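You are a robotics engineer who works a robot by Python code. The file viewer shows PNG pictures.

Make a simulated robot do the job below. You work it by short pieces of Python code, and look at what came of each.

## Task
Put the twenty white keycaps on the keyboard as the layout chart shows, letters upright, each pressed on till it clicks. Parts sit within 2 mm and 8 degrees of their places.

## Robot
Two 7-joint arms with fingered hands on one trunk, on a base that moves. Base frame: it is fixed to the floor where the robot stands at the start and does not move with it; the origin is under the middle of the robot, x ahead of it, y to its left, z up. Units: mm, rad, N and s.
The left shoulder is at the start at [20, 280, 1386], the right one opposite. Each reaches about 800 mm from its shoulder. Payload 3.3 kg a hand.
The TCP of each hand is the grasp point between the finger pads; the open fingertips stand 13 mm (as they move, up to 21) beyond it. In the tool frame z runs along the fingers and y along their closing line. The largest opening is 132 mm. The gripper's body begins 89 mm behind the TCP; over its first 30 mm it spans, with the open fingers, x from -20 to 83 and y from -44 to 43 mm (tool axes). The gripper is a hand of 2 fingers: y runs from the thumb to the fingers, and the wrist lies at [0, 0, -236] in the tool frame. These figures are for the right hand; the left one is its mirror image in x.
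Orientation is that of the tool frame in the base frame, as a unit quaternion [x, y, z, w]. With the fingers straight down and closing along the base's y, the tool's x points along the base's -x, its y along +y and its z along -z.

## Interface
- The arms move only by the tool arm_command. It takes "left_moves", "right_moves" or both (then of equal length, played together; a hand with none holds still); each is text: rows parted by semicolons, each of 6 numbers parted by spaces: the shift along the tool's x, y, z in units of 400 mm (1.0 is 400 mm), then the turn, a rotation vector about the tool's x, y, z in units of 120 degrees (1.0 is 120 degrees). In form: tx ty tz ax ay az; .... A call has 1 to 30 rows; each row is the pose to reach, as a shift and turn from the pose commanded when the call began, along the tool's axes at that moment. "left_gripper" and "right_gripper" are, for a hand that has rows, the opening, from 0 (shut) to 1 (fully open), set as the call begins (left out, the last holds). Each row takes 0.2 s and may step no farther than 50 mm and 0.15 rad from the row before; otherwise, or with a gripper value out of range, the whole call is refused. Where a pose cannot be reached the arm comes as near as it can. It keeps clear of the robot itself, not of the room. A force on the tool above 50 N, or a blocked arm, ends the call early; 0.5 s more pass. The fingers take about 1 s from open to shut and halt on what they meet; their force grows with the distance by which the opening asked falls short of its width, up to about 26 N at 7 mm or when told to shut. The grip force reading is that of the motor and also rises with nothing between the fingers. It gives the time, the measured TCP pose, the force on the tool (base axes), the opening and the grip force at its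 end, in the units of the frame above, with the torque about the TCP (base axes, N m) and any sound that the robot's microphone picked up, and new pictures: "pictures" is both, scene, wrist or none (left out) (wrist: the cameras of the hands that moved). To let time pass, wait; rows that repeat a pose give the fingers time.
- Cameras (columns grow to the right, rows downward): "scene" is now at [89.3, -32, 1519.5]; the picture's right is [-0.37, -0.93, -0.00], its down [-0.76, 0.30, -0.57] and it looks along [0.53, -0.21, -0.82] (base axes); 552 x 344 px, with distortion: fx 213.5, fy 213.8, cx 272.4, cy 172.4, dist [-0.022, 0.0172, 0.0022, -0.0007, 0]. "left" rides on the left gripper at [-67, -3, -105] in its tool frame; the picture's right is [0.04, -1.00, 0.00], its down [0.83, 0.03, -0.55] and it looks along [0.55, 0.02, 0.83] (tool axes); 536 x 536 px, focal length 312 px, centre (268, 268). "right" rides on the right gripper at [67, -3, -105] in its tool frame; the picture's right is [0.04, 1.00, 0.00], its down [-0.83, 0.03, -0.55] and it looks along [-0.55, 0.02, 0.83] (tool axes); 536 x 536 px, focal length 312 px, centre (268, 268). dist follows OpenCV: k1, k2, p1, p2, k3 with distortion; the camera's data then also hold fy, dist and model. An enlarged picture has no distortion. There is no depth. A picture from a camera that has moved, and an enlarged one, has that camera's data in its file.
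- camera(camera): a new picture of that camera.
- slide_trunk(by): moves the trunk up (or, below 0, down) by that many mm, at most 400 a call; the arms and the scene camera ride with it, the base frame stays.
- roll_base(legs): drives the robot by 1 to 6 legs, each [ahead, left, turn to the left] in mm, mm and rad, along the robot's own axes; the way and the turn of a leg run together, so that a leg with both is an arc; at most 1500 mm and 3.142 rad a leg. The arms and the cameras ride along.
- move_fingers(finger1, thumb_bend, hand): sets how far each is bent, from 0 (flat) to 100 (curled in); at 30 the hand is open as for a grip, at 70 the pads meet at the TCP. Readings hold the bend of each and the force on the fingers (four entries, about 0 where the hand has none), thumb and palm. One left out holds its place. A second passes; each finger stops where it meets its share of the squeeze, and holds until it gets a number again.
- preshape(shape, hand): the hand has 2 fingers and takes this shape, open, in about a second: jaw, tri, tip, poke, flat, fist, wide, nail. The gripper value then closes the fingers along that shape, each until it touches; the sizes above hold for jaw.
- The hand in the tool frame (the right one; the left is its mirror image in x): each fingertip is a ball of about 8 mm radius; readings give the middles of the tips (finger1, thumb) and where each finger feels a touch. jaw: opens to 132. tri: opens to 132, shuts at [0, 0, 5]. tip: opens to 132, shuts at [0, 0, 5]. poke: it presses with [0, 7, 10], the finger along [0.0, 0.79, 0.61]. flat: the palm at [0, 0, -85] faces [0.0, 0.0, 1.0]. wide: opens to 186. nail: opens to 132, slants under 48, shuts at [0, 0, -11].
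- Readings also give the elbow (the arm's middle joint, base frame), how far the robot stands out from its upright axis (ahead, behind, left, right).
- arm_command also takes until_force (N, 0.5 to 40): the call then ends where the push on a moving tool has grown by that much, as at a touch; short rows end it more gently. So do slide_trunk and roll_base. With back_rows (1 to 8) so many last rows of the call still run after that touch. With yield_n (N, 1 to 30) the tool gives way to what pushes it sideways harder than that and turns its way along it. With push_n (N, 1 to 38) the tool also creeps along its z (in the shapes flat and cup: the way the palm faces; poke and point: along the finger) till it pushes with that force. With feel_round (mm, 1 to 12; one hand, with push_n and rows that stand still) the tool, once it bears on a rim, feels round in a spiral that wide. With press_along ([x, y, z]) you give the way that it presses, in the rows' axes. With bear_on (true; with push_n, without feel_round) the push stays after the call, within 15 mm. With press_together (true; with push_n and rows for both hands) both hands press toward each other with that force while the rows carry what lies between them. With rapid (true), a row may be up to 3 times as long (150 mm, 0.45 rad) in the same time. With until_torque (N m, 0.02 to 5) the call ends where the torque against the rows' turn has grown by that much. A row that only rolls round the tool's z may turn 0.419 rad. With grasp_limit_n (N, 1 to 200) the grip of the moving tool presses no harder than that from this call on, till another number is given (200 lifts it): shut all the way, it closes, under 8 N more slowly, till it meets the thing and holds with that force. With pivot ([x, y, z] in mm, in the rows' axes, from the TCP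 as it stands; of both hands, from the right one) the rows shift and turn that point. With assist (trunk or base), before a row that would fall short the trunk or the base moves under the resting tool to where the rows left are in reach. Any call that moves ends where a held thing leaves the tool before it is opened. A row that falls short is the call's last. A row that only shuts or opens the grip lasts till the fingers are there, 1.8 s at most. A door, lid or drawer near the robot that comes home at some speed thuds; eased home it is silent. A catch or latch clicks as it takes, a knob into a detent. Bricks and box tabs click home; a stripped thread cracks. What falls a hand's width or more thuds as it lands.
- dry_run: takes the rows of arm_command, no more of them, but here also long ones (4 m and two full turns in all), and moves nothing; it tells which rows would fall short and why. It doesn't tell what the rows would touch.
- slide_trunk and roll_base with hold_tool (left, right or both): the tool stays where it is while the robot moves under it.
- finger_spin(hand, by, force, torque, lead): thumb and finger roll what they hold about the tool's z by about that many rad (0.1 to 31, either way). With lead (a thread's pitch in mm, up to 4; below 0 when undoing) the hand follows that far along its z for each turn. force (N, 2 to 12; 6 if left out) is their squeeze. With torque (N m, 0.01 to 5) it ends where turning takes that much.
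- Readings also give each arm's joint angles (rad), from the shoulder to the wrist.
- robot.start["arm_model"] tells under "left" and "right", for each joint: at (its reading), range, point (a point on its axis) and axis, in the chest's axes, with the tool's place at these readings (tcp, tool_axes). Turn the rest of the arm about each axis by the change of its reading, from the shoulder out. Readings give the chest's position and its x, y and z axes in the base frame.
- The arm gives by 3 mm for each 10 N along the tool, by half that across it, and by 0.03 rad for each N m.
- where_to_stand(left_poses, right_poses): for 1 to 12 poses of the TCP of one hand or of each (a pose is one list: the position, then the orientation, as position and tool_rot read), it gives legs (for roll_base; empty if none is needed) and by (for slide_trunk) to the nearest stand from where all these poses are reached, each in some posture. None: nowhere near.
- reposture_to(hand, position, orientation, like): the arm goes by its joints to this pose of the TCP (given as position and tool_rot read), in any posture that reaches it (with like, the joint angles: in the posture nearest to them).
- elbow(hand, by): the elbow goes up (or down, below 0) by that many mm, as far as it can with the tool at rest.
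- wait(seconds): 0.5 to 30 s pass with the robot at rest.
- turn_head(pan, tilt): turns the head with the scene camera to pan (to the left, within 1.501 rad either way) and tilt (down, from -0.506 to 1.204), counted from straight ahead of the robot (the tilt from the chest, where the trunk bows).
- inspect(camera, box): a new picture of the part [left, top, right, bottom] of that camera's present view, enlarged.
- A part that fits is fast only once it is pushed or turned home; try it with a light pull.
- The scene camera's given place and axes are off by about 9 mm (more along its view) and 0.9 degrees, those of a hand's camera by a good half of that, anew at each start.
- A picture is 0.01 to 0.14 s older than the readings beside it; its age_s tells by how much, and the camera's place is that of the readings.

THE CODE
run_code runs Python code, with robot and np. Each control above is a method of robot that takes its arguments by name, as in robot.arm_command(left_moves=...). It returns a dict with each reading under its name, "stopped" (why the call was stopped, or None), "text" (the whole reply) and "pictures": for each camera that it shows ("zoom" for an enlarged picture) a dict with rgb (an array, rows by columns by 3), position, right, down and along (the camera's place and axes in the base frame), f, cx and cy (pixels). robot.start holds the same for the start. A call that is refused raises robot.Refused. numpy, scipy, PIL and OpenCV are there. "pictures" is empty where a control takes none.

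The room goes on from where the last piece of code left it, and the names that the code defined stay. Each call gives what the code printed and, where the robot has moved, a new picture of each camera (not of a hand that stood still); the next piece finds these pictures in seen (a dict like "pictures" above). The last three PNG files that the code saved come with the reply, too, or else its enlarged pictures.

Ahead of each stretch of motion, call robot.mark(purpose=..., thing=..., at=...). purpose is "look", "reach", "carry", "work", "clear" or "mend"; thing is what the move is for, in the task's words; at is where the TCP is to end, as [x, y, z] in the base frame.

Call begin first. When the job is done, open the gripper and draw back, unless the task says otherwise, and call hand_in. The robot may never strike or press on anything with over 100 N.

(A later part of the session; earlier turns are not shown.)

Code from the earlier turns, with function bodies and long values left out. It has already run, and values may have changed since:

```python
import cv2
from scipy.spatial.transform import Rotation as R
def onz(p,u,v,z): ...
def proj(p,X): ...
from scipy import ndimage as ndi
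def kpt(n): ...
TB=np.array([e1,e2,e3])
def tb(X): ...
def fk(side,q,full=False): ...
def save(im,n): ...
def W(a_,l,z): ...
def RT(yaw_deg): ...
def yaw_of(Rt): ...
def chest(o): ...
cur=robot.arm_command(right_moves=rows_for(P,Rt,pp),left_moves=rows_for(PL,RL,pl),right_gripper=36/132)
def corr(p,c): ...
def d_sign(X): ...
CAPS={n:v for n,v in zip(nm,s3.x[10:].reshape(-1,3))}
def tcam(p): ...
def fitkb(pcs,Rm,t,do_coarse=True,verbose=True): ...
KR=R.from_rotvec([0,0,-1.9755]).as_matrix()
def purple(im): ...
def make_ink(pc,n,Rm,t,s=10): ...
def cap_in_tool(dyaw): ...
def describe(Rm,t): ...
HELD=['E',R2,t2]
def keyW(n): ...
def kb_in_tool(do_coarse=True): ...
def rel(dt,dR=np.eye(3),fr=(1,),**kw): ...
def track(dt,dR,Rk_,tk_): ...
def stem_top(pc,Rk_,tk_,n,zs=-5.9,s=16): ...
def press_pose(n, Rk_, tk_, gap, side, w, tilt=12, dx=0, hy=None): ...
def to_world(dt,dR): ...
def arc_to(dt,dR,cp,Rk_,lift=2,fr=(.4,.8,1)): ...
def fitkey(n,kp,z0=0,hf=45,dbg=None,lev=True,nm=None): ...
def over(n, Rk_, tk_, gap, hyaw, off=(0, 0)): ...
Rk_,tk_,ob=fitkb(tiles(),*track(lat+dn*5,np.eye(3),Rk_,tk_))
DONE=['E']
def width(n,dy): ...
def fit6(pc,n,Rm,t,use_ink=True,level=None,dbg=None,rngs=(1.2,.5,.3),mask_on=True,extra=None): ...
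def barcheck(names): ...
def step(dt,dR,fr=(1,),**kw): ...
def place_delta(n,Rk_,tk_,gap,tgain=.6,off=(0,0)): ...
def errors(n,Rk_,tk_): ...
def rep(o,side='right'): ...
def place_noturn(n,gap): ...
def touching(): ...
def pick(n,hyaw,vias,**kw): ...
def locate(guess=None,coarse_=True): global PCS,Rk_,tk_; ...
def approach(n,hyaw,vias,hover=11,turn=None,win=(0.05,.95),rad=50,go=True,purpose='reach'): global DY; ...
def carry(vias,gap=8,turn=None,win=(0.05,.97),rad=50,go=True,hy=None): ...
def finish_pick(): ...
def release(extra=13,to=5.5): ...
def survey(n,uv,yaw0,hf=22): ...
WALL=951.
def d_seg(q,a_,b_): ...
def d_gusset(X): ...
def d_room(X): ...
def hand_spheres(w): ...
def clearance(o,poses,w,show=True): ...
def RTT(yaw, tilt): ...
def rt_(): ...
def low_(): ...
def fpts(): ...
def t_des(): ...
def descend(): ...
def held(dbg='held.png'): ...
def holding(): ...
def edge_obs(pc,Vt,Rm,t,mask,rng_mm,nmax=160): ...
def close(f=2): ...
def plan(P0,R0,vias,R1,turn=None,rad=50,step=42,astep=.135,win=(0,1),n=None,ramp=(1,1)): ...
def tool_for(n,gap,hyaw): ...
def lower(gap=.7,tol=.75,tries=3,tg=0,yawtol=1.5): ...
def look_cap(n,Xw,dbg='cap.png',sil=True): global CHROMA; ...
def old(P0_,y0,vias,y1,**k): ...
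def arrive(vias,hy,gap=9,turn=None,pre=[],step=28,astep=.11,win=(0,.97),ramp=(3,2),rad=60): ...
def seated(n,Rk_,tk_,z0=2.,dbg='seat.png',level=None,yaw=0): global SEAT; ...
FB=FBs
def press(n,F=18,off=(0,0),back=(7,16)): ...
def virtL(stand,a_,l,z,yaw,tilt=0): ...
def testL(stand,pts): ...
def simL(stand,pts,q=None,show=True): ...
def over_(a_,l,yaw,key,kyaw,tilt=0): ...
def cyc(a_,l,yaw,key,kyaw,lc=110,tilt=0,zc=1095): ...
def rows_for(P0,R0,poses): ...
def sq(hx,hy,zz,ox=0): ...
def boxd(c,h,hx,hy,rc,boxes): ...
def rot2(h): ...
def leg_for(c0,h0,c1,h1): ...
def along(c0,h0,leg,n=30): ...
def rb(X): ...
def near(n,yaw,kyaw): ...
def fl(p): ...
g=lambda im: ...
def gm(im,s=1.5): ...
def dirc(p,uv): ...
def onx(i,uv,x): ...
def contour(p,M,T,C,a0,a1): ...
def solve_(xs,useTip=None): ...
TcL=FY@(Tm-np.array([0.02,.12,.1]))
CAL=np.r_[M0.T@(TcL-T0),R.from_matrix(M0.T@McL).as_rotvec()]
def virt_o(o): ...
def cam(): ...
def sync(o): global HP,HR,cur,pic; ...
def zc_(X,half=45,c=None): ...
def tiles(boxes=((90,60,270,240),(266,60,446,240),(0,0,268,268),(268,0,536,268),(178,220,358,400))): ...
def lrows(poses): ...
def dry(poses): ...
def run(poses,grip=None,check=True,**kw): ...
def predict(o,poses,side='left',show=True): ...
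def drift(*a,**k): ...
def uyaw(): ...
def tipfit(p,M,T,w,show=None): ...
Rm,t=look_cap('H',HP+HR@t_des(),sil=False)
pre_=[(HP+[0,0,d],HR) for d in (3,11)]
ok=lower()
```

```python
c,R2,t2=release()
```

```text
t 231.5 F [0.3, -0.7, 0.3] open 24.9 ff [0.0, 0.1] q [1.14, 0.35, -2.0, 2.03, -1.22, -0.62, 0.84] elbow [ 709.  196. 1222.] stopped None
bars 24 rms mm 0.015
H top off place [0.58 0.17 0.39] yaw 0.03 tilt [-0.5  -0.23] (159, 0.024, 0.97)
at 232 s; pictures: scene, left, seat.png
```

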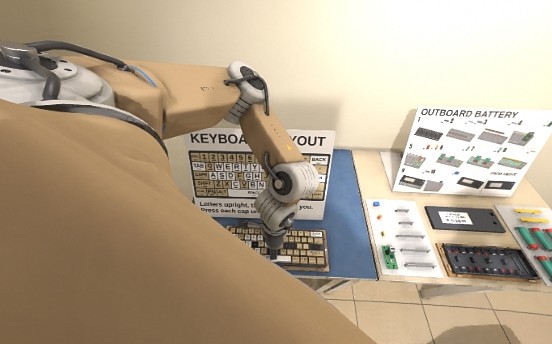

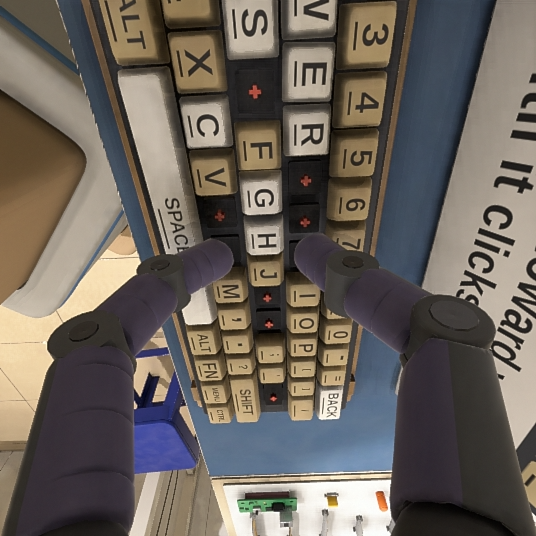

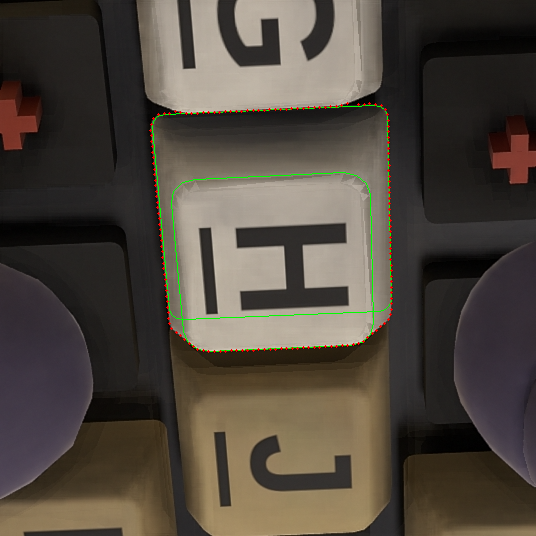

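```python
barcheck(['H','G'])
o=press('H');locate();barcheck(DONE);print(DONE)
```

```text
bar H [0.87 0.17 0.19] slope [ 0.54 -0.07]
 bar G [-0.01  0.01  0.05] slope [ 0.38 -0.07]
tips over key [0.03 0.49 5.75] mid 0.6
t 235.1 F [-0.4, 0.5, 0.9] open 0.1 ff [0.0, 0.1] q [1.15, 0.35, -1.99, 2.06, -1.25, -0.61, 0.88] elbow [ 708.  192. 1228.] stopped None
   > a touch in row 8; it went on from row 12
   > heard: snap
bars 20 rms mm 0.015
 bar E [-0.17  0.01 -2.09] slope [0.03 0.08]
 bar R [ 0.01  0.   -0.29] slope [0.17 0.08]
 bar BACK not seen
 bar C [ 0.03 -0.    0.23] slope [ 0.14 -0.21]
 bar A not seen
 bar TAB not seen
 bar W not seen
 bar S [ 0.01 -0.    0.01] slope [-0.08 -0.06]
 bar G [-0.    0.01  0.  ] slope [ 0.36 -0.06]
 bar SPACE not seen
 bar H not seen
['E', 'R', 'BACK', 'C', 'A', 'TAB', 'W', 'S', 'G', 'SPACE', 'H']
at 235 s; pictures: scene, left, 1074_zoom.png, 1075_zoom.png, 1076_zoom.png
```

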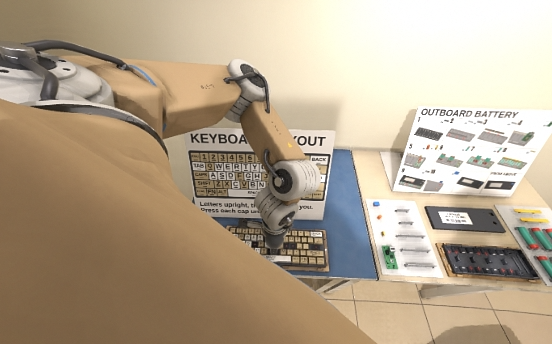

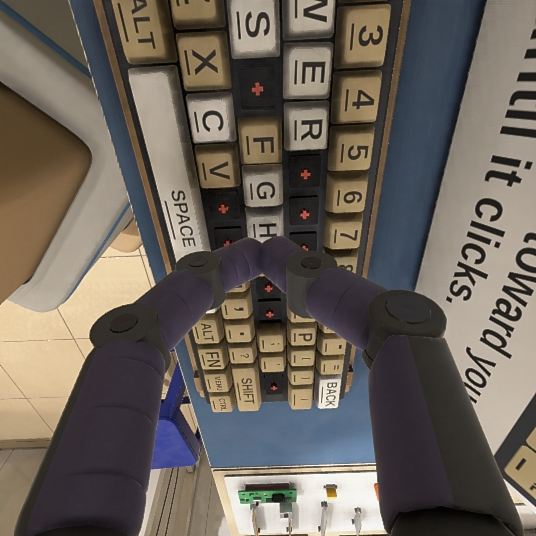

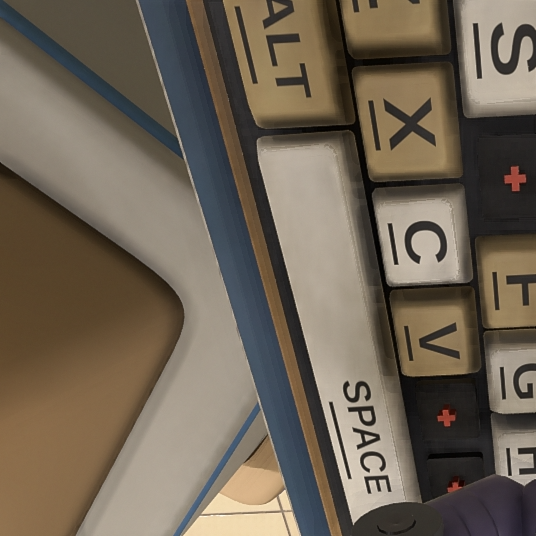

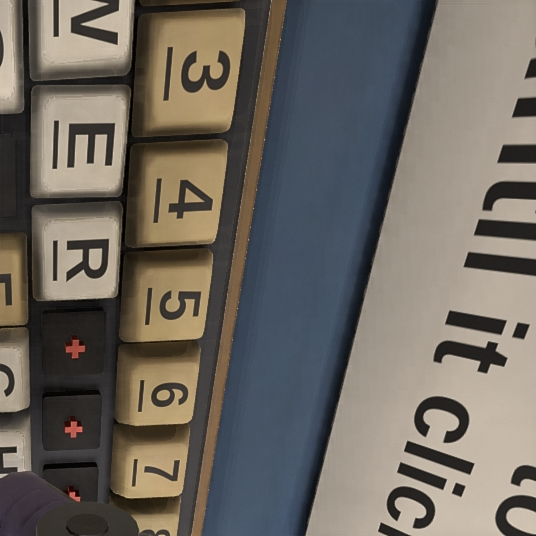

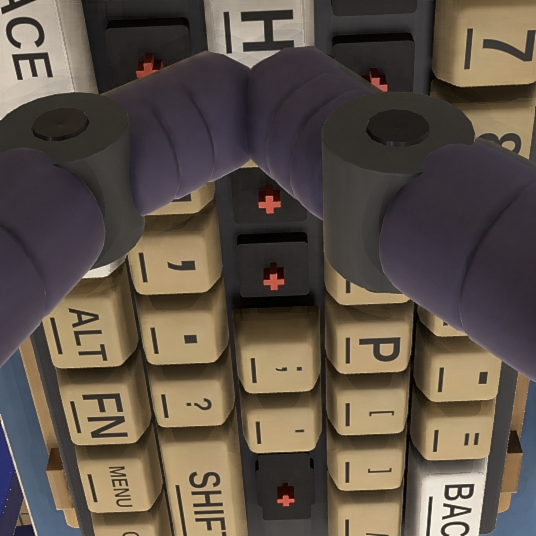

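```python
print(tb(HP),uyaw())
vias=[W(540,150,868),W(535,290,866)]
pp=approach('L',171,vias,turn=171-uyaw(),go=False,rad=30);d=dry(pp);print(d)
if d[0].startswith('every'):
    Rm,t=approach('L',171,vias,turn=171-uyaw(),rad=30)
```

```text
[536.16 110.83 863.34] 270.28245770842534
pred q [ 0.71  1.11 -2.24  2.25 -0.17 -1.03 -2.12] maxerr 0.1 elbow [ 708.  441. 1225.] q7 -2.12 0.83 q3min -2.24 q4max 2.39 q5min -1.25
rows 17 hand (76.4, 16, 'chart', [68.0, 0.0, -108.0]) arm (107.7, 10, 'chart', 10)
['every row is in reach']
pred q [ 0.71  1.11 -2.24  2.25 -0.17 -1.03 -2.12] maxerr 0.1 elbow [ 708.  441. 1225.] q7 -2.12 0.83 q3min -2.24 q4max 2.39 q5min -1.25
rows 17 hand (76.4, 16, 'chart', [68.0, 0.0, -108.0]) arm (107.7, 10, 'chart', 10)
t 238.9 F [-0.4, 0.5, -0.2] open 25.4 ff [0.1, 0.0] q [0.61, 1.15, -2.14, 2.25, -0.13, -1.03, -2.22] elbow [ 703.  454. 1226.] stopped None
   at [525.25 328.69 826.4 ] yaw 170.9 aim [524.61 327.46 826.9 ]
L ('top', [-0.63, 2.47, 18.31], 'dyaw', np.float64(-0.1), 'tilt deg', [-0.25, -0.08]) (160, 0.019, 1.0) world [524.31 326.32 808.1 ]
at 239 s; pictures: scene, left, cap.png
```

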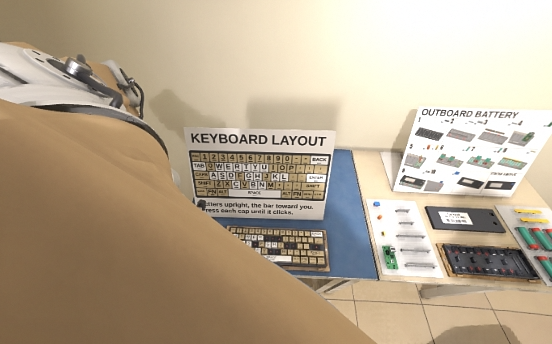

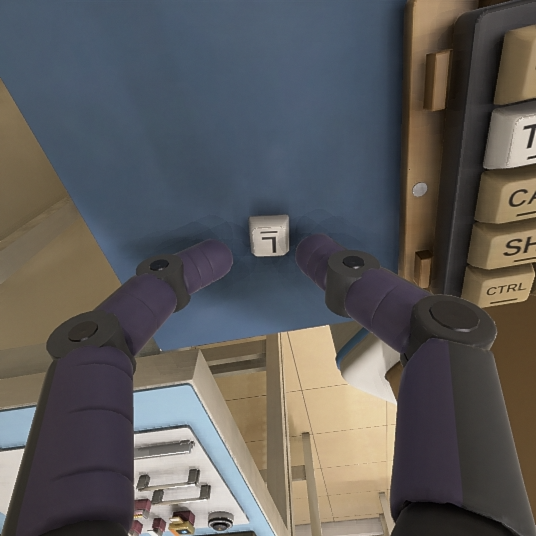

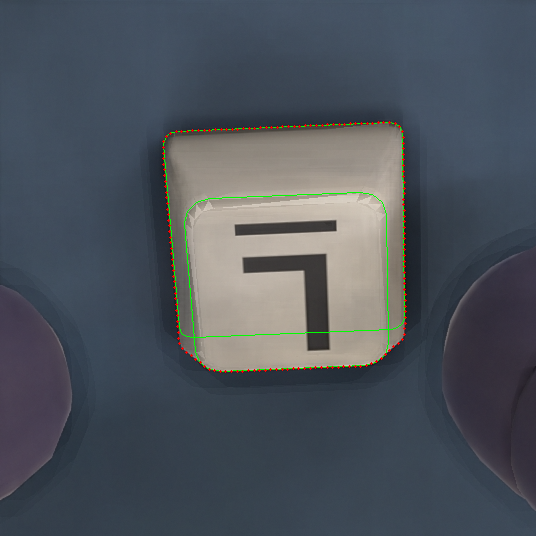

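```python
ZT=808.3;GZ=6.4
def pinch(zmax=6.75,xy=(1.0,2.2)):
    n=HELD[0];e=descend()
    for k in range(2):
        if (HELD[2][2]-t_des()[2]+GZ<=zmax or touching()) and abs(e[0])<xy[0] and abs(e[1])<xy[1]: break
        d=rt_().T@e
        if touching(): d[2]=min(d[2],0)-.2
        rel(d*.9,np.eye(3),(1,));Rm,t=look_cap(n,HP+HR@t_des(),sil=False);e=rt_()@(t-t_des());print('   off',e)
    print('ff',cur['right_finger forces']);close(2);print('holding',holding())
pinch()
```

```text
t 240.1 F [0.4, 0.1, 0.1] open 25.4 ff [0.1, 0.0] q [0.6, 1.11, -2.14, 2.21, -0.14, -1.0, -2.19] elbow [ 698.  445. 1219.] stopped None
L ('top', [1.72, -0.19, 6.7], 'dyaw', np.float64(-0.12), 'tilt deg', [0.26, -0.01]) (157, 0.01, 1.0) world [525.21 326.47 807.9 ]
   off the wanted pinch [ 1.72 -0.19  0.3 ]
t 240.6 F [0.6, -0.5, -0.2] open 25.4 ff [0.0, 0.1] q [0.6, 1.12, -2.14, 2.2, -0.15, -1.0, -2.19] elbow [ 699.  446. 1219.] stopped None
L ('top', [0.16, 0.4, 6.72], 'dyaw', np.float64(-0.04), 'tilt deg', [0.34, -0.07]) (158, 0.024, 1.0) world [525.89 326.2  808.08]
   off [0.16 0.4  0.32]
ff [0.0, 0.1, 0.1, 0.0, 0.1, 0.0]
t 241.9 F [0.4, -0.2, -0.2] open 10.9 ff [1.9, 1.8] q [0.6, 1.12, -2.14, 2.2, -0.15, -1.0, -2.19] elbow [ 699.  446. 1219.] stopped None
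held ('top', [-0.31, 0.08, 6.81], 'dyaw', np.float64(0.95), 'tilt deg', [0.21, -0.01]) (101, 0.017, 0.93)
holding True
at 242 s; pictures: scene, left, cap.png, held.png
```

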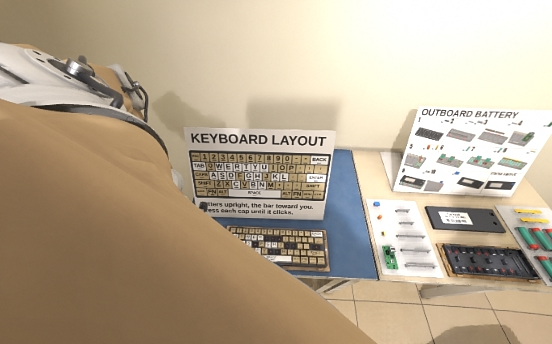

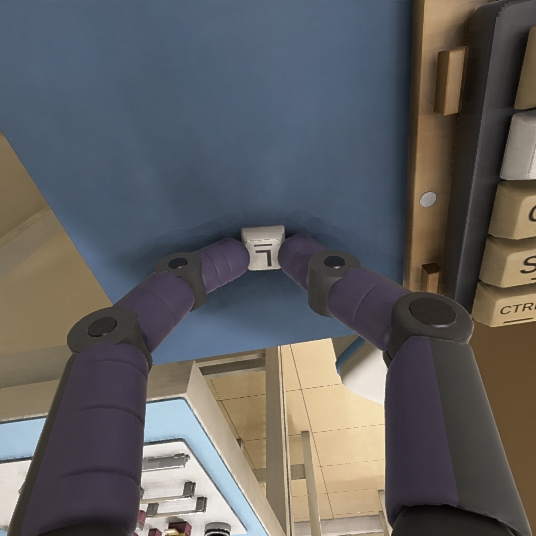

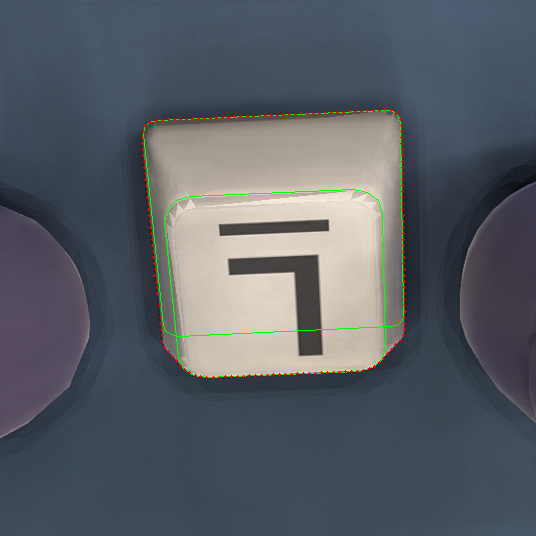

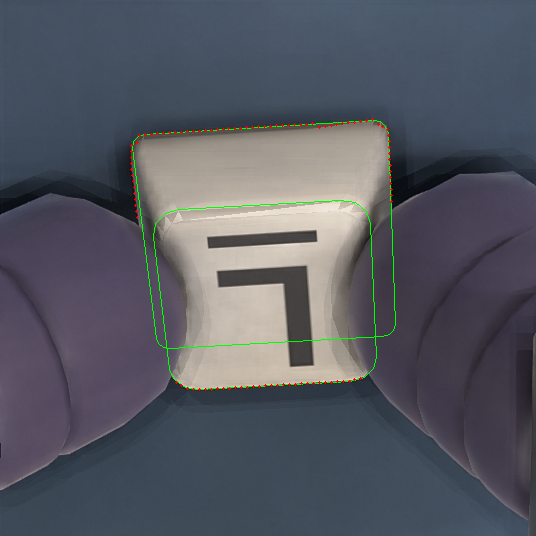

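```python
robot.mark(purpose='carry',thing='keycap L',at=(keyW('L')+[0,0,FB]).round().tolist())
pre_=[(HP+[0,0,d],HR) for d in (4,)]
c,yaw,tl,fg=arrive([HP+[0,0,56]],360,gap=9,turn=360-uyaw(),pre=pre_,rad=30,ramp=(1,1),astep=.142,win=(.03,.98))
```

```text
pred q [ 1.1   0.24 -1.82  1.81 -1.32 -0.53  2.31] maxerr 0.2 elbow [ 693.  173. 1213.] q7 -2.13 2.35 q3min -2.17 q4max 2.43 q5min -1.36
rows 28 hand (70.4, 0, 'chart', [68.0, 0.0, -108.0]) arm (101.2, 8, 'chart', 11)
bias 
t 248.5 F [0.8, 0.0, -0.1] open 10.9 ff [1.3, 1.3] q [1.2, 0.21, -1.98, 1.85, -1.21, -0.49, 2.38] elbow [ 697.  153. 1236.] stopped None
   at [536.61  53.46 858.91] yaw -0.2 aim [536.98  54.99 859.2 ]
bars 15 rms mm 0.012
kb [575.8  248.91 834.64]
held ('top', [-0.3, 0.01, 7.19], 'dyaw', np.float64(0.87), 'tilt deg', [0.63, 0.24]) (106, 0.013, 1.0)
cap base off stem [ 0.18 -0.9   8.78] yaw 0.54 tilt [0.43 0.79] finger gaps [9.75 9.64]
at 249 s; pictures: scene, left, held.png
```

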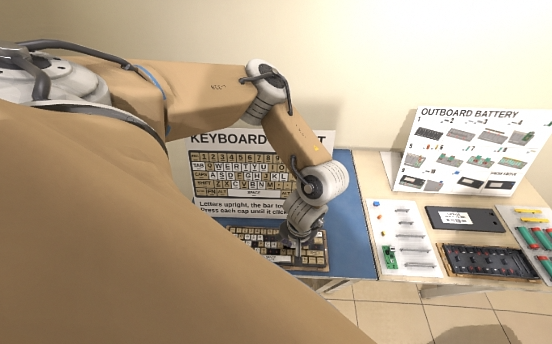

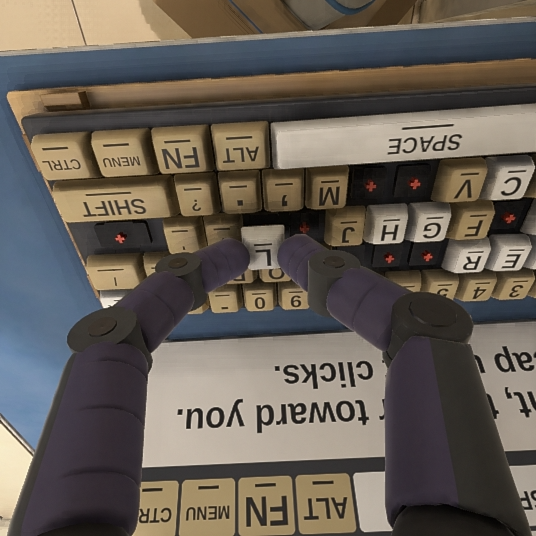

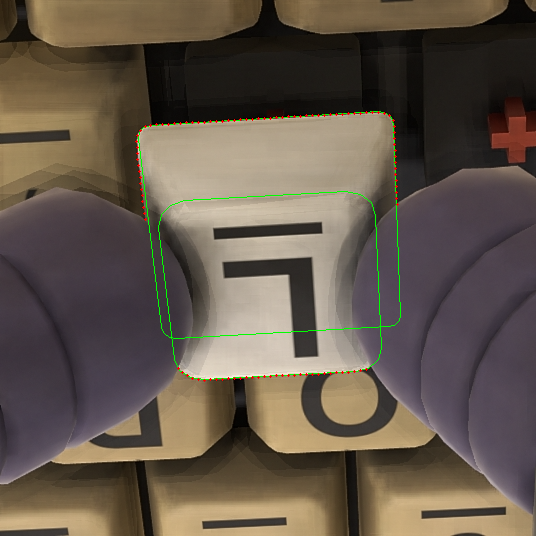

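```python
barcheck(['H','G','SPACE','C'])
for n in ('H','G'): seated(n,Rk_,tk_,z0=0)
d=(tk_+Rk_@kpt('H')-TcL)@Rk_;print(d/-d[2])
```

```text
bar H [ 0.02 -0.01 -0.  ] slope [-0.42  0.49]
 bar G [ 0.01 -0.01 -0.  ] slope [-0.57  0.49]
 bar SPACE not seen
 bar C [-0.    0.    0.27] slope [-0.8   0.34]
H top off place [-0.09 -0.   -0.12] yaw -0.26 tilt [-0.98  0.38] (160, 0.026, 0.96)
G top off place [-0.05  0.03 -0.09] yaw 0.04 tilt [-0.53  0.73] (124, 0.03, 0.93)
[-0.42  0.53 -1.  ]
at 249 s; pictures: seat.png
```

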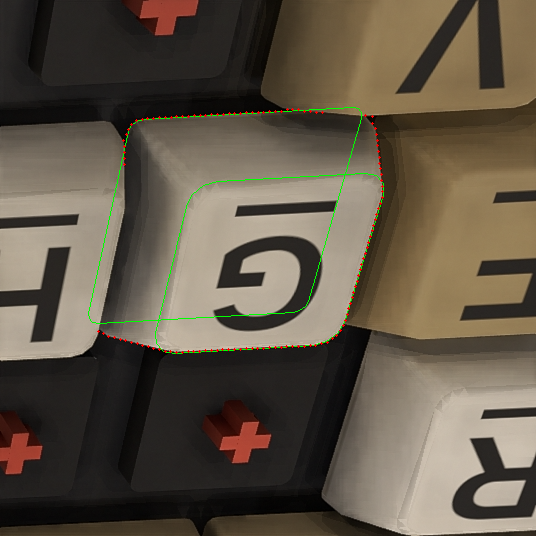

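```python
ok=lower();print(ok)
if ok: c,R2,t2=release();barcheck(['L'])
```

```text
cap base off stem [ 0.18 -0.9   8.78] yaw 0.54 tilt [0.43 0.79] finger gaps [9.75 9.64]
t 249.4 F [0.2, 0.9, 0.3] open 10.9 ff [1.3, 1.2] q [1.18, 0.21, -1.98, 1.82, -1.18, -0.49, 2.33] elbow [ 694.  156. 1231.] stopped None
bars 15 rms mm 0.010
   asked [-0.18  0.9  -8.94] got [-0.27  1.52 -8.5 ]
held ('top', [-0.27, 0.01, 7.15], 'dyaw', np.float64(0.84), 'tilt deg', [0.62, 0.19]) (106, 0.016, 1.0)
cap base off stem [-0.12  0.58  0.32] yaw 0.00 tilt [0.53 0.79] finger gaps [1.29 1.1 ]
True
t 251.1 F [-0.1, 0.5, -0.2] open 22.3 ff [0.1, 0.1] q [1.19, 0.21, -1.98, 1.84, -1.2, -0.49, 2.35] elbow [ 692.  159. 1235.] stopped None
bars 17 rms mm 0.012
L top off place [0.27 0.32 0.8 ] yaw -0.06 tilt [0.39 0.28] (160, 0.016, 0.97)
 bar L [ 0.31  0.79 -0.01] slope [0.04 0.5 ]
at 251 s; pictures: scene, left, held.png, seat.png
```

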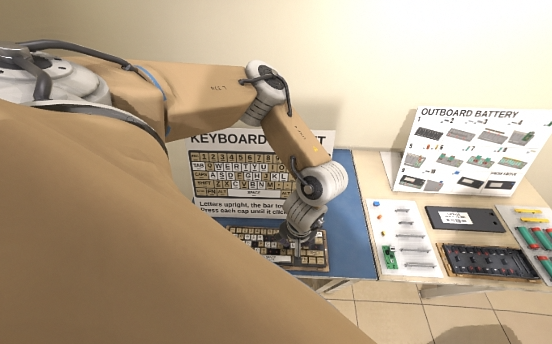

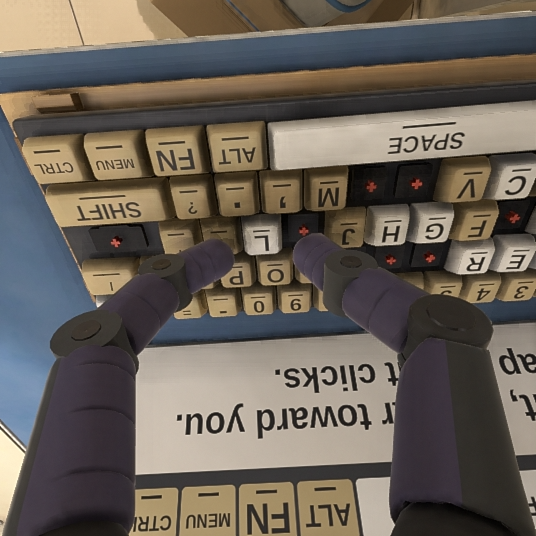

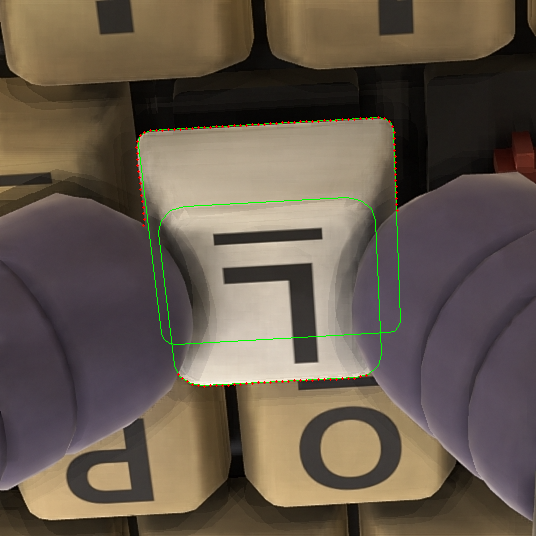

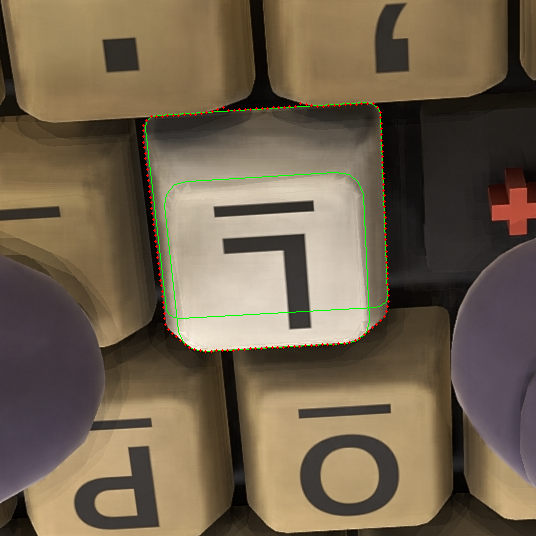

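```python
o=press('L');locate();barcheck(['L','H']);print(DONE,tb(HP),uyaw())
```

```text
tips over key [-0.45 -0.23  6.17] mid -0.1
t 254.0 F [0.8, 0.1, 0.1] open 0.1 ff [0.1, 0.0] q [1.2, 0.22, -1.96, 1.87, -1.23, -0.48, 2.37] elbow [ 697.  157. 1237.] stopped None
   > a touch in row 8; it went on from row 12
   > heard: snap
bars 15 rms mm 0.012
 bar L not seen
 bar H [ 0.02 -0.01 -0.01] slope [-0.4   0.47]
['E', 'R', 'BACK', 'C', 'A', 'TAB', 'W', 'S', 'G', 'SPACE', 'H', 'L'] [537.12  55.75 861.83] 359.3288650130697
at 254 s; pictures: scene, left, 1127_zoom.png, 1128_zoom.png, 1129_zoom.png
```

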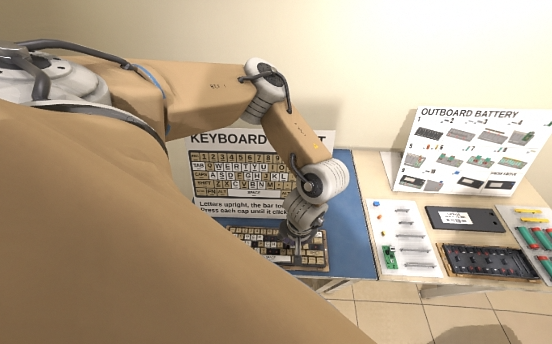

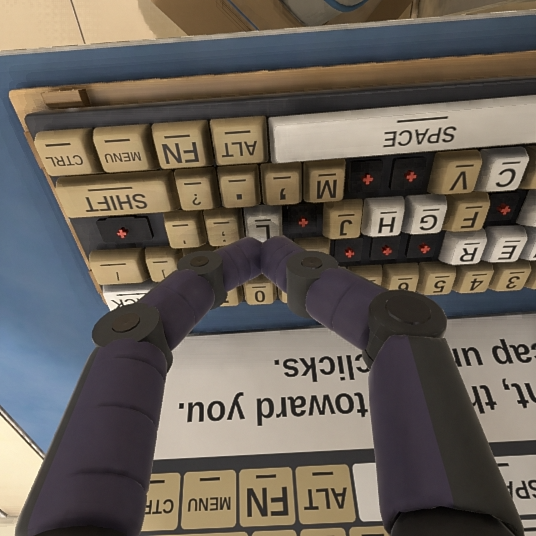

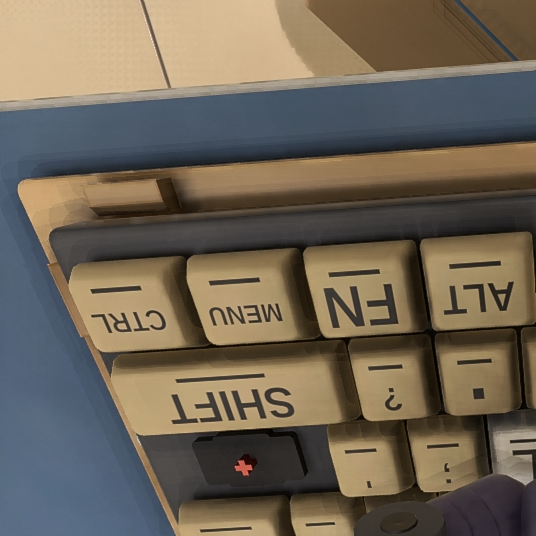

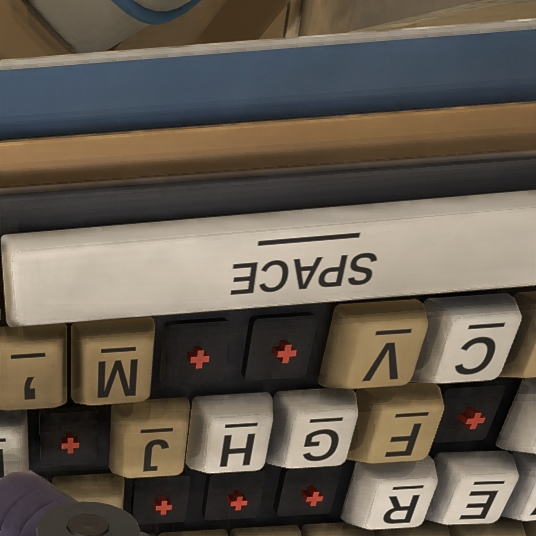

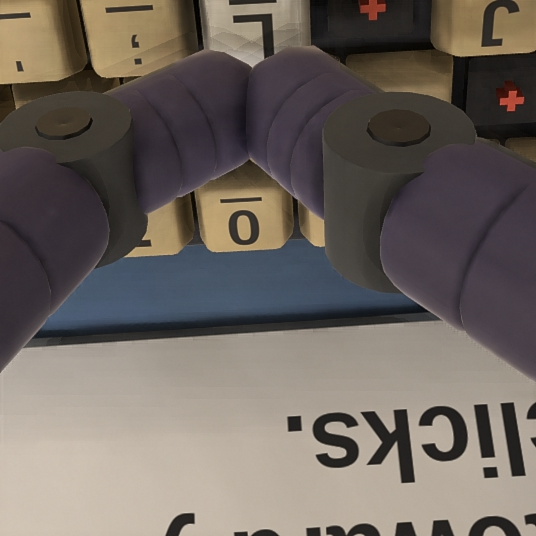

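```python
def tilt_of(Rt): return float(np.degrees(np.arcsin(-Rt[2,0]))) if False else float(np.degrees(R.from_matrix(RT(yaw_of(Rt)).T@Rt).as_rotvec()[1]))*-1
def here(): return np.r_[tb(HP),uyaw(),tilt_of(HR)]
def path(keys,sig=.8,astep=.13,start=None,dense=False):
    # keys: (ahead,left,z,yaw,tilt,mm a row); smooth rows through them
    K=np.array([here() if start is None else start]+[k[:5] for k in keys],float);st=np.array([k[5] for k in keys],float);d=np.diff(K,axis=0)
    T=np.r_[0,np.cumsum(np.maximum(np.linalg.norm(d[:,:3],axis=1)/st,np.radians(np.hypot(d[:,3],d[:,4]))/astep)+1e-6)]
    ts=np.arange(-4*sig,T[-1]+4*sig,.02);Q=ndi.gaussian_filter1d(np.array([np.interp(ts,T,K[:,k]) for k in range(5)]).T,sig/.02,axis=0,mode='nearest')
    t0,t1=-.9*sig,T[-1]+1.3*sig;N=int(np.ceil(t1-t0))*(3 if dense else 1);tt=t0+(np.arange(N)+1)/N*(t1-t0)
    X=np.array([np.interp(tt,ts,Q[:,k]) for k in range(5)]).T;X[-1]=K[-1]
    return [(W(*x[:3]),RTT(x[3],x[4])) for x in X]
def handclear(poses,w):
    S=hand_spheres(w);out=[]
    for P,Rt in poses:
        X=(S[:,:3]@Rt.T+P)@TB.T;out.append([(d_sign(X)-S[:,3]).min(),(WALL-X[:,0]-S[:,3]).min(),(d_gusset(X)-S[:,3]).min()])
    return np.array(out)
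def vet(keys,w,start=None,**k):
    pp=path(keys,start=start,**k);hc=handclear(path(keys,start=start,dense=True,**k),w);print('hand: chart, wall, strut',hc.min(0).round(1),'at',(hc.argmin(0)/3).round(1))
    if start is None:
        c=clearance(cur,pp,w);d=dry(pp);print(d);ok=d[0].startswith('every') and len(pp)<=30
        return pp,hc.min(),c[1],ok
    return pp,hc.min()
print(here(),tilt_of(RTT(30,7)))
a_,l,yw=CAPS['U'];hy=284.4
keys=[(555,66,900,355,0,38),(690,100,1062,310,0,45),(755,115,1112,hy,0,42),(852,l,1112,hy,0,38),(866,l,1060,hy,0,34),(a_,l,845,hy,0,34),(a_,l,ZT+GZ+11,hy,0,12)]
pp,hc,ac,ok=vet(keys,25)
```

```text
[537.12  55.75 861.83 359.33   0.2 ] 7.000000000000001
hand: chart, wall, strut [23.9 27.9 63. ] at [10.7 17.  24.7]
pred q [ 1.27  0.52 -2.17  0.83 -0.81  0.26 -0.07] maxerr 0.1 elbow [ 741.  237. 1255.] q7 -0.07 2.35 q3min -2.17 q4max 2.17 q5min -1.45
rows 25 hand (23.9, 10, 'chart', [0.0, 20.0, 5.0]) arm (28.7, 24, 'chart', 1)
['every row is in reach']
at 254 s; pictures: scene
```

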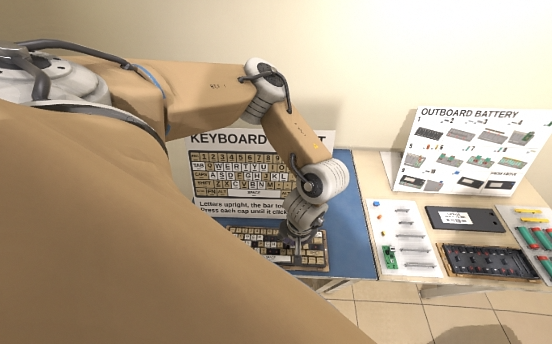

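```python
z=robot.inspect(camera='scene',box=[230,90,370,250])['pictures']['zoom'];im=z['rgb'].copy()
c_,A_c=chest(cur);P_f,R_f,pts,axs=fk('left',np.array(cur['left_joint angles']),True);pts=pts@A_c.T+c_;axs=axs@A_c.T
for k,r_ in ((4,50),(5,50),(3,50)):
    uv=proj(z,pts[k]);rr=z['f']*r_/((pts[k]-z['position'])@z['along']);cv2.circle(im,tuple(int(v) for v in uv),int(rr),(0,255,0),1)
    e_=proj(z,np.array([pts[k]-50*axs[k],pts[k]+50*axs[k]]));cv2.line(im,tuple(int(v) for v in e_[0]),tuple(int(v) for v in e_[1]),(255,0,0),1)
save(cv2.resize(im,None,fx=1.6,fy=1.6),'a.png');print(im.shape)
pr=predict(cur,pp);q=pr[-1][0];_,_,pts,axs=fk('left',q,True);print((pts@A_c.T+c_)@TB.T,axs@A_c.T@TB.T)
```

```text
(347, 552, 3)
pred q [ 1.27  0.52 -2.17  0.83 -0.81  0.26 -0.07] maxerr 0.1 elbow [ 741.  237. 1255.] q7 -0.07 2.35 q3min -2.17 q4max 2.17 q5min -1.45
[[ 430.72  265.29 1350.45]
 [ 475.71  313.71 1350.41]
 [ 558.18  296.33 1327.49]
 [ 741.45  236.84 1255.15]
 [ 846.49  120.82 1130.46]
 [ 863.62  126.62 1062.13]
 [ 863.61  126.66 1007.12]] [[-0.68 -0.73  0.  ]
 [ 0.22 -0.21  0.95]
 [-0.94  0.2   0.26]
 [-0.04  0.71 -0.7 ]
 [-0.92 -0.31 -0.26]
 [-0.32  0.95 -0.  ]
 [-0.    0.    1.  ]]
at 254 s; pictures: a.png
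```

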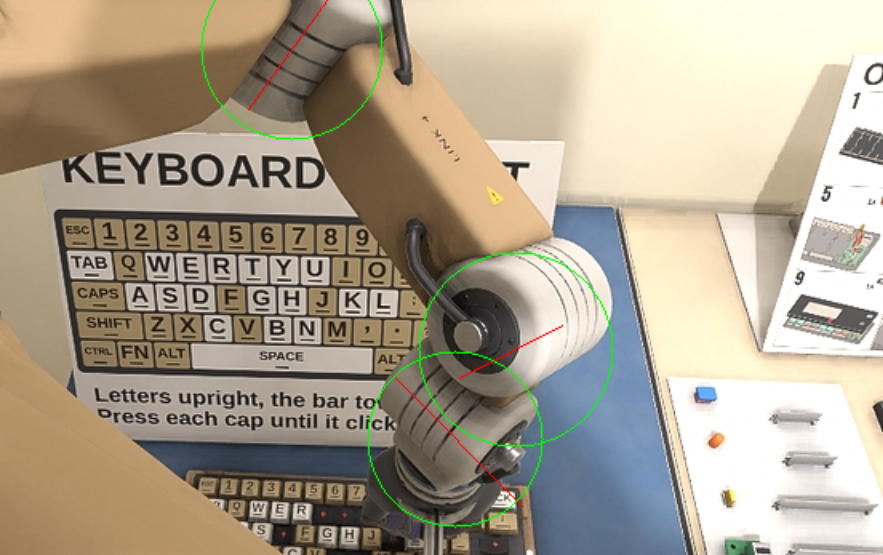

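```python
DY=90;TILT=0
robot.mark(purpose='reach',thing='keycap U',at=W(a_,l,ZT+GZ).round().tolist())
o=run(pp,grip=25,grasp_limit_n=12,until_force=None) if False else run(pp,grip=25,grasp_limit_n=12)
Rm,t=look_cap('U',W(a_,l,ZT))
```

```text
t 259.9 F [-0.2, -0.2, 0.8] open 24.2 ff [0.1, 0.1] q [1.3, 0.56, -2.2, 0.91, -0.79, 0.24, -0.04] elbow [ 749.  246. 1264.] stopped None
   at [864.44 124.74 827.31] yaw -75.5 aim [863.68 126.67 825.7 ]
U ('top', [1.05, 0.7, 19.0], 'dyaw', np.float64(89.91), 'tilt deg', [0.08, 0.14]) (160, 0.021, 1.0) world [864.82 125.89 808.31]
at 260 s; pictures: scene, left, cap.png
```

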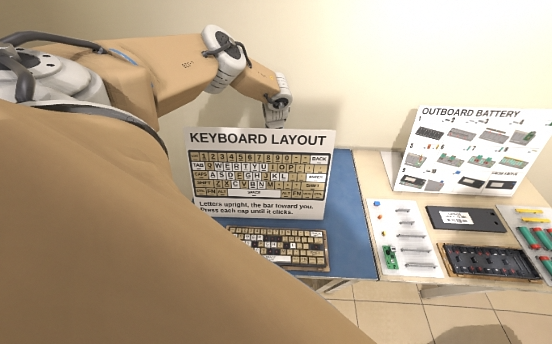

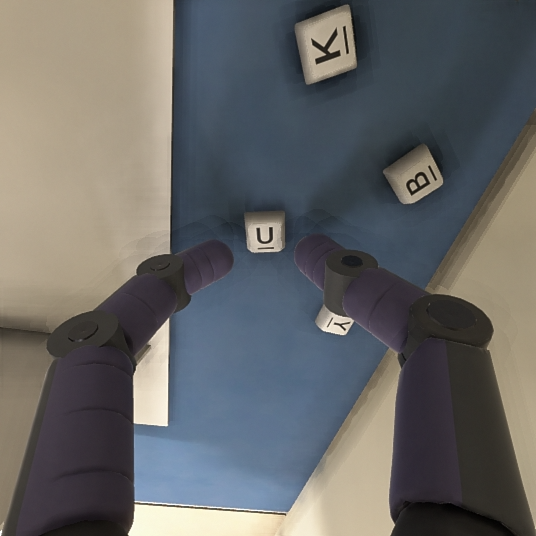

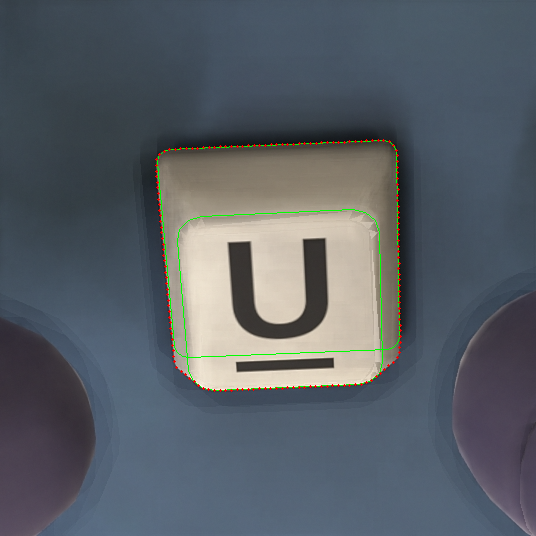

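```python
def setDY(n):
    global DY
    DY=int(round((CAPS[n][2]-yaw_of(HR))/90)*90)%360;return DY
print(setDY('U'));Rm,t=look_cap('U',W(a_,l,ZT))
pc_=corr(pic,CAL)
for uv in ((428,288),(535,110),(289,511)): print('wall',tb(onz(pc_,*uv,800.3)))
for uv in ((173,20),(169,420)): print('plate',tb(onz(pc_,*uv,802)))
for n in ('B','K'): survey(n,proj(pc_,W(*CAPS[n][:2],ZT)),CAPS[n][2],hf=48)
pinch()
```

```text
180
U ('top', [1.04, 0.7, 19.01], 'dyaw', np.float64(179.89), 'tilt deg', [0.08, 0.14]) (160, 0.021, 1.0) world [864.82 125.88 808.29]
wall [955.26 109.7  800.3 ]
wall [953.62 195.17 800.3 ]
wall [ 955.93 -194.89  800.3 ]
plate [820.63 194.17 802.  ]
plate [826.48 -40.65 802.  ]
survey B [ 919.45  163.52 -129.39] rms 4.61
survey K [ 871.18  197.7  -150.95] rms 6.17
t 260.7 F [-0.4, -0.5, -0.2] open 24.2 ff [0.0, 0.7] q [1.26, 0.53, -2.21, 0.85, -0.77, 0.26, -0.04] elbow [ 743.  237. 1254.] stopped None
U ('top', [-0.51, 0.63, 6.39], 'dyaw', np.float64(179.87), 'tilt deg', [0.12, 0.1]) (160, 0.025, 1.0) world [863.99 126.84 808.67]
   off the wanted pinch [-0.51  0.63 -0.01]
ff [0.0, 0.0, 0.0, 0.1, 0.7, 0.0]
t 261.8 F [0.1, 0.5, 0.1] open 10.8 ff [1.7, 1.8] q [1.26, 0.53, -2.2, 0.86, -0.77, 0.25, -0.04] elbow [ 741.  240. 1251.] stopped None
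held ('top', [-0.46, -0.79, 6.4], 'dyaw', np.float64(180.84), 'tilt deg', [-0.0, 0.28]) (102, 0.008, 1.0)
holding True
at 262 s; pictures: scene, left, cap.png, held.png
```

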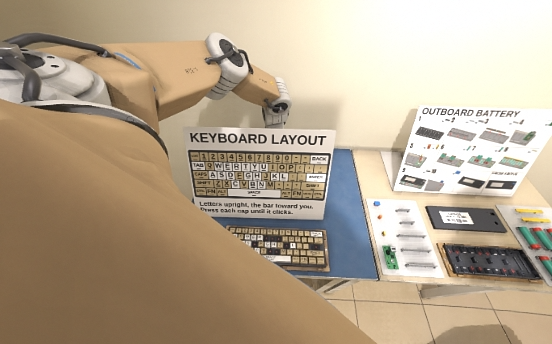

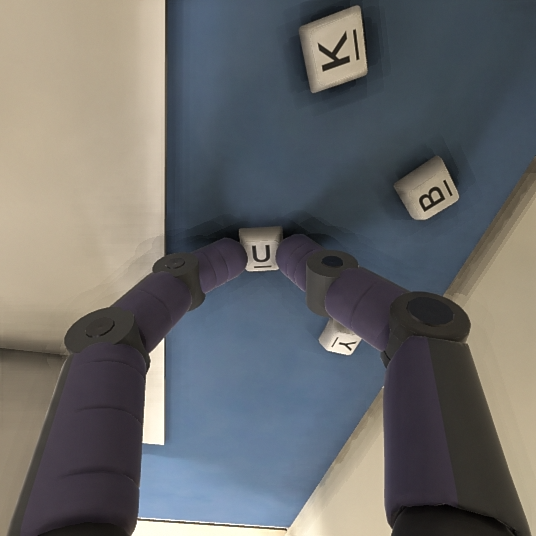

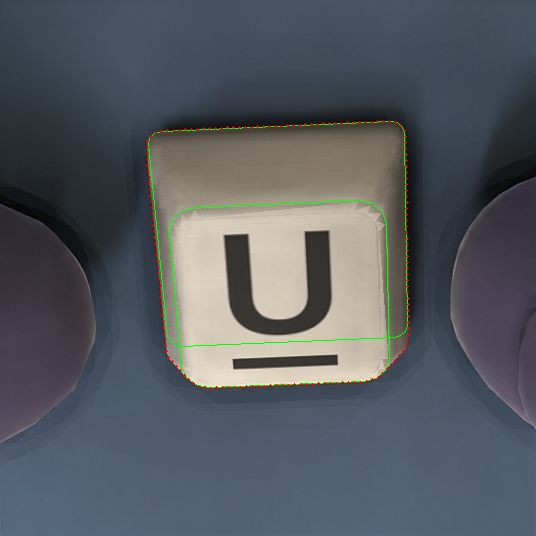

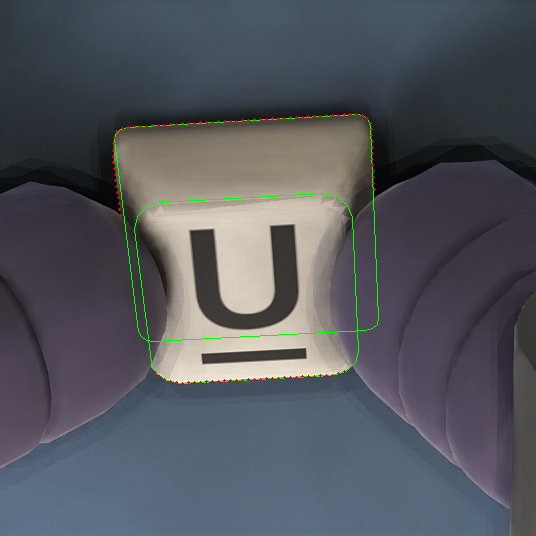

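```python
h=here();robot.mark(purpose='carry',thing='keycap U',at=(keyW('U')+[0,0,FB]).round().tolist())
keys=[(h[0],h[1],h[2]+14,h[3],0,10),(866,h[1],1060,h[3],0,32),(852,h[1]-2,1112,h[3],0,30)]
pp,hc,ac,ok=vet(keys,12)
assert ok and hc>15
o=run(pp);print(holding());held()
```

```text
hand: chart, wall, strut [27.6 29.  63. ] at [8.3 8.3 0. ]
pred q [ 2.03  0.77 -2.09  1.47 -1.42  0.34  0.07] maxerr 0.1 elbow [ 757.  307. 1434.] q7 -0.04 0.07 q3min -2.21 q4max 1.47 q5min -1.42
rows 13 hand (28.4, 8, 'chart', [0.0, -44.0, -46.0]) arm (26.8, 0, 'chart', 1)
['every row is in reach']
t 264.8 F [0.1, -0.9, -0.2] open 10.8 ff [1.6, 1.6] q [2.09, 0.76, -2.21, 1.51, -1.33, 0.38, 0.11] elbow [ 748.  308. 1453.] stopped None
   at [ 854.36  124.12 1111.33] yaw -75.5 aim [ 852.    125.22 1112.  ]
True
held ('top', [-0.6, -0.82, 6.71], 'dyaw', np.float64(180.81), 'tilt deg', [0.15, 0.81]) (104, 0.011, 0.98)
at 265 s; pictures: scene, left, held.png
```

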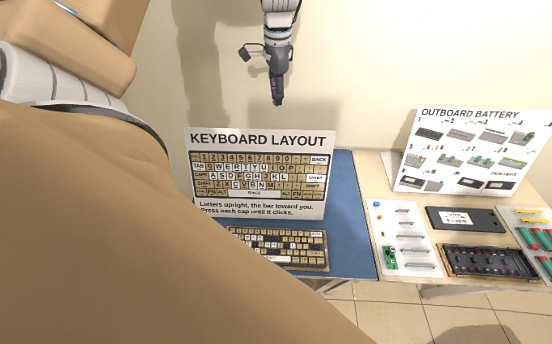

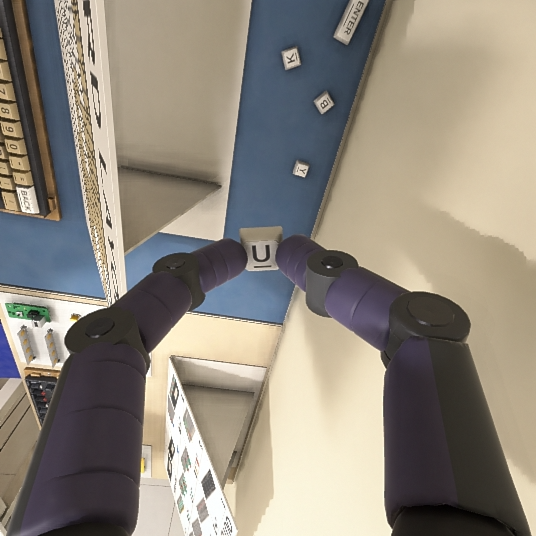

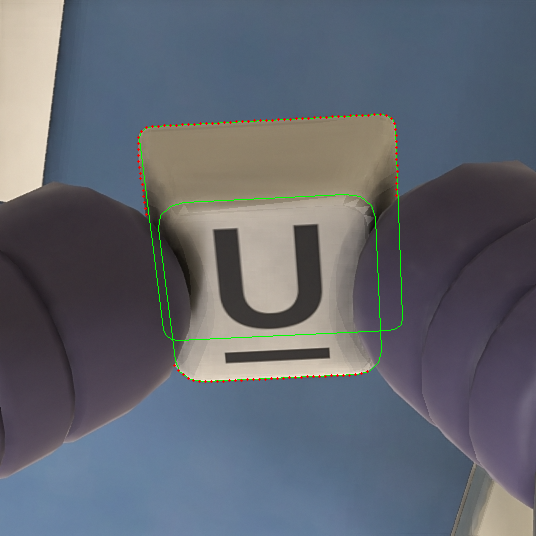

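```python
pc_=corr(pic,CAL)
for n in ('Y','B','K'): survey(n,proj(pc_,W(*CAPS[n][:2],ZT)),CAPS[n][2],hf=20)
def down_keys(hy,y0,lc=None,gap=9):
    X,Rt=tool_for(HELD[0],gap,hy);x=tb(X);lc=min(115,max(x[1],60)) if lc is None else lc;f=lambda s:y0+(hy-y0)*s
    return [(760,lc,1112,f(.2),0,32),(690,lc*.7+x[1]*.3,1062,f(.4),0,32),(x[0]+18,x[1],x[2]+42,f(.93),0,32),(x[0],x[1],x[2]+12,hy,0,22),(x[0],x[1],x[2],hy,0,9)]
def go_kb(keys,**k):
    pp,hc,ac,ok=vet(keys,12,**k);assert ok and hc>12 and ac>10
    o=run(pp);assert o['stopped'] is None and holding()
    print('kb',tb(locate()));held();return errors(HELD[0],Rk_,tk_)
go_kb(down_keys(180,uyaw(),lc=115))
```

```text
survey Y [912.69  81.95  -5.04] rms 0.68
survey B [ 919.04  162.13 -129.54] rms 1.82
survey K [ 870.64  196.31 -151.07] rms 0.74
hand: chart, wall, strut [24.  44.9 70.6] at [3.7 0.  8. ]
pred q [ 1.39  0.23 -2.29  1.99 -0.92 -0.46 -0.72] maxerr 0.1 elbow [ 714.  156. 1280.] q7 -0.72 0.16 q3min -2.29 q4max 2.23 q5min -1.32
rows 18 hand (24.0, 3, 'chart', [0.0, 14.0, 5.0]) arm (61.7, 0, 'wall', 0)
['every row is in reach']
t 269.5 F [0.4, -0.4, 1.1] open 10.8 ff [1.2, 1.3] q [1.35, 0.27, -2.23, 2.01, -0.97, -0.49, -0.73] elbow [ 712.  164. 1276.] stopped None
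   at [555.08  98.05 858.53] yaw -179.8 aim [556.92  97.2  859.2 ]
bars 18 rms mm 0.012
kb [574.56 251.78 834.15]
held ('top', [-0.38, -0.8, 7.15], 'dyaw', np.float64(180.65), 'tilt deg', [0.33, 1.08]) (104, 0.007, 1.0)
cap base off stem [ 0.72 -0.8   9.29] yaw 0.68 tilt [-1.29 -0.52] finger gaps [10.23 10.11]
at 269 s; pictures: scene, left, held.png
```

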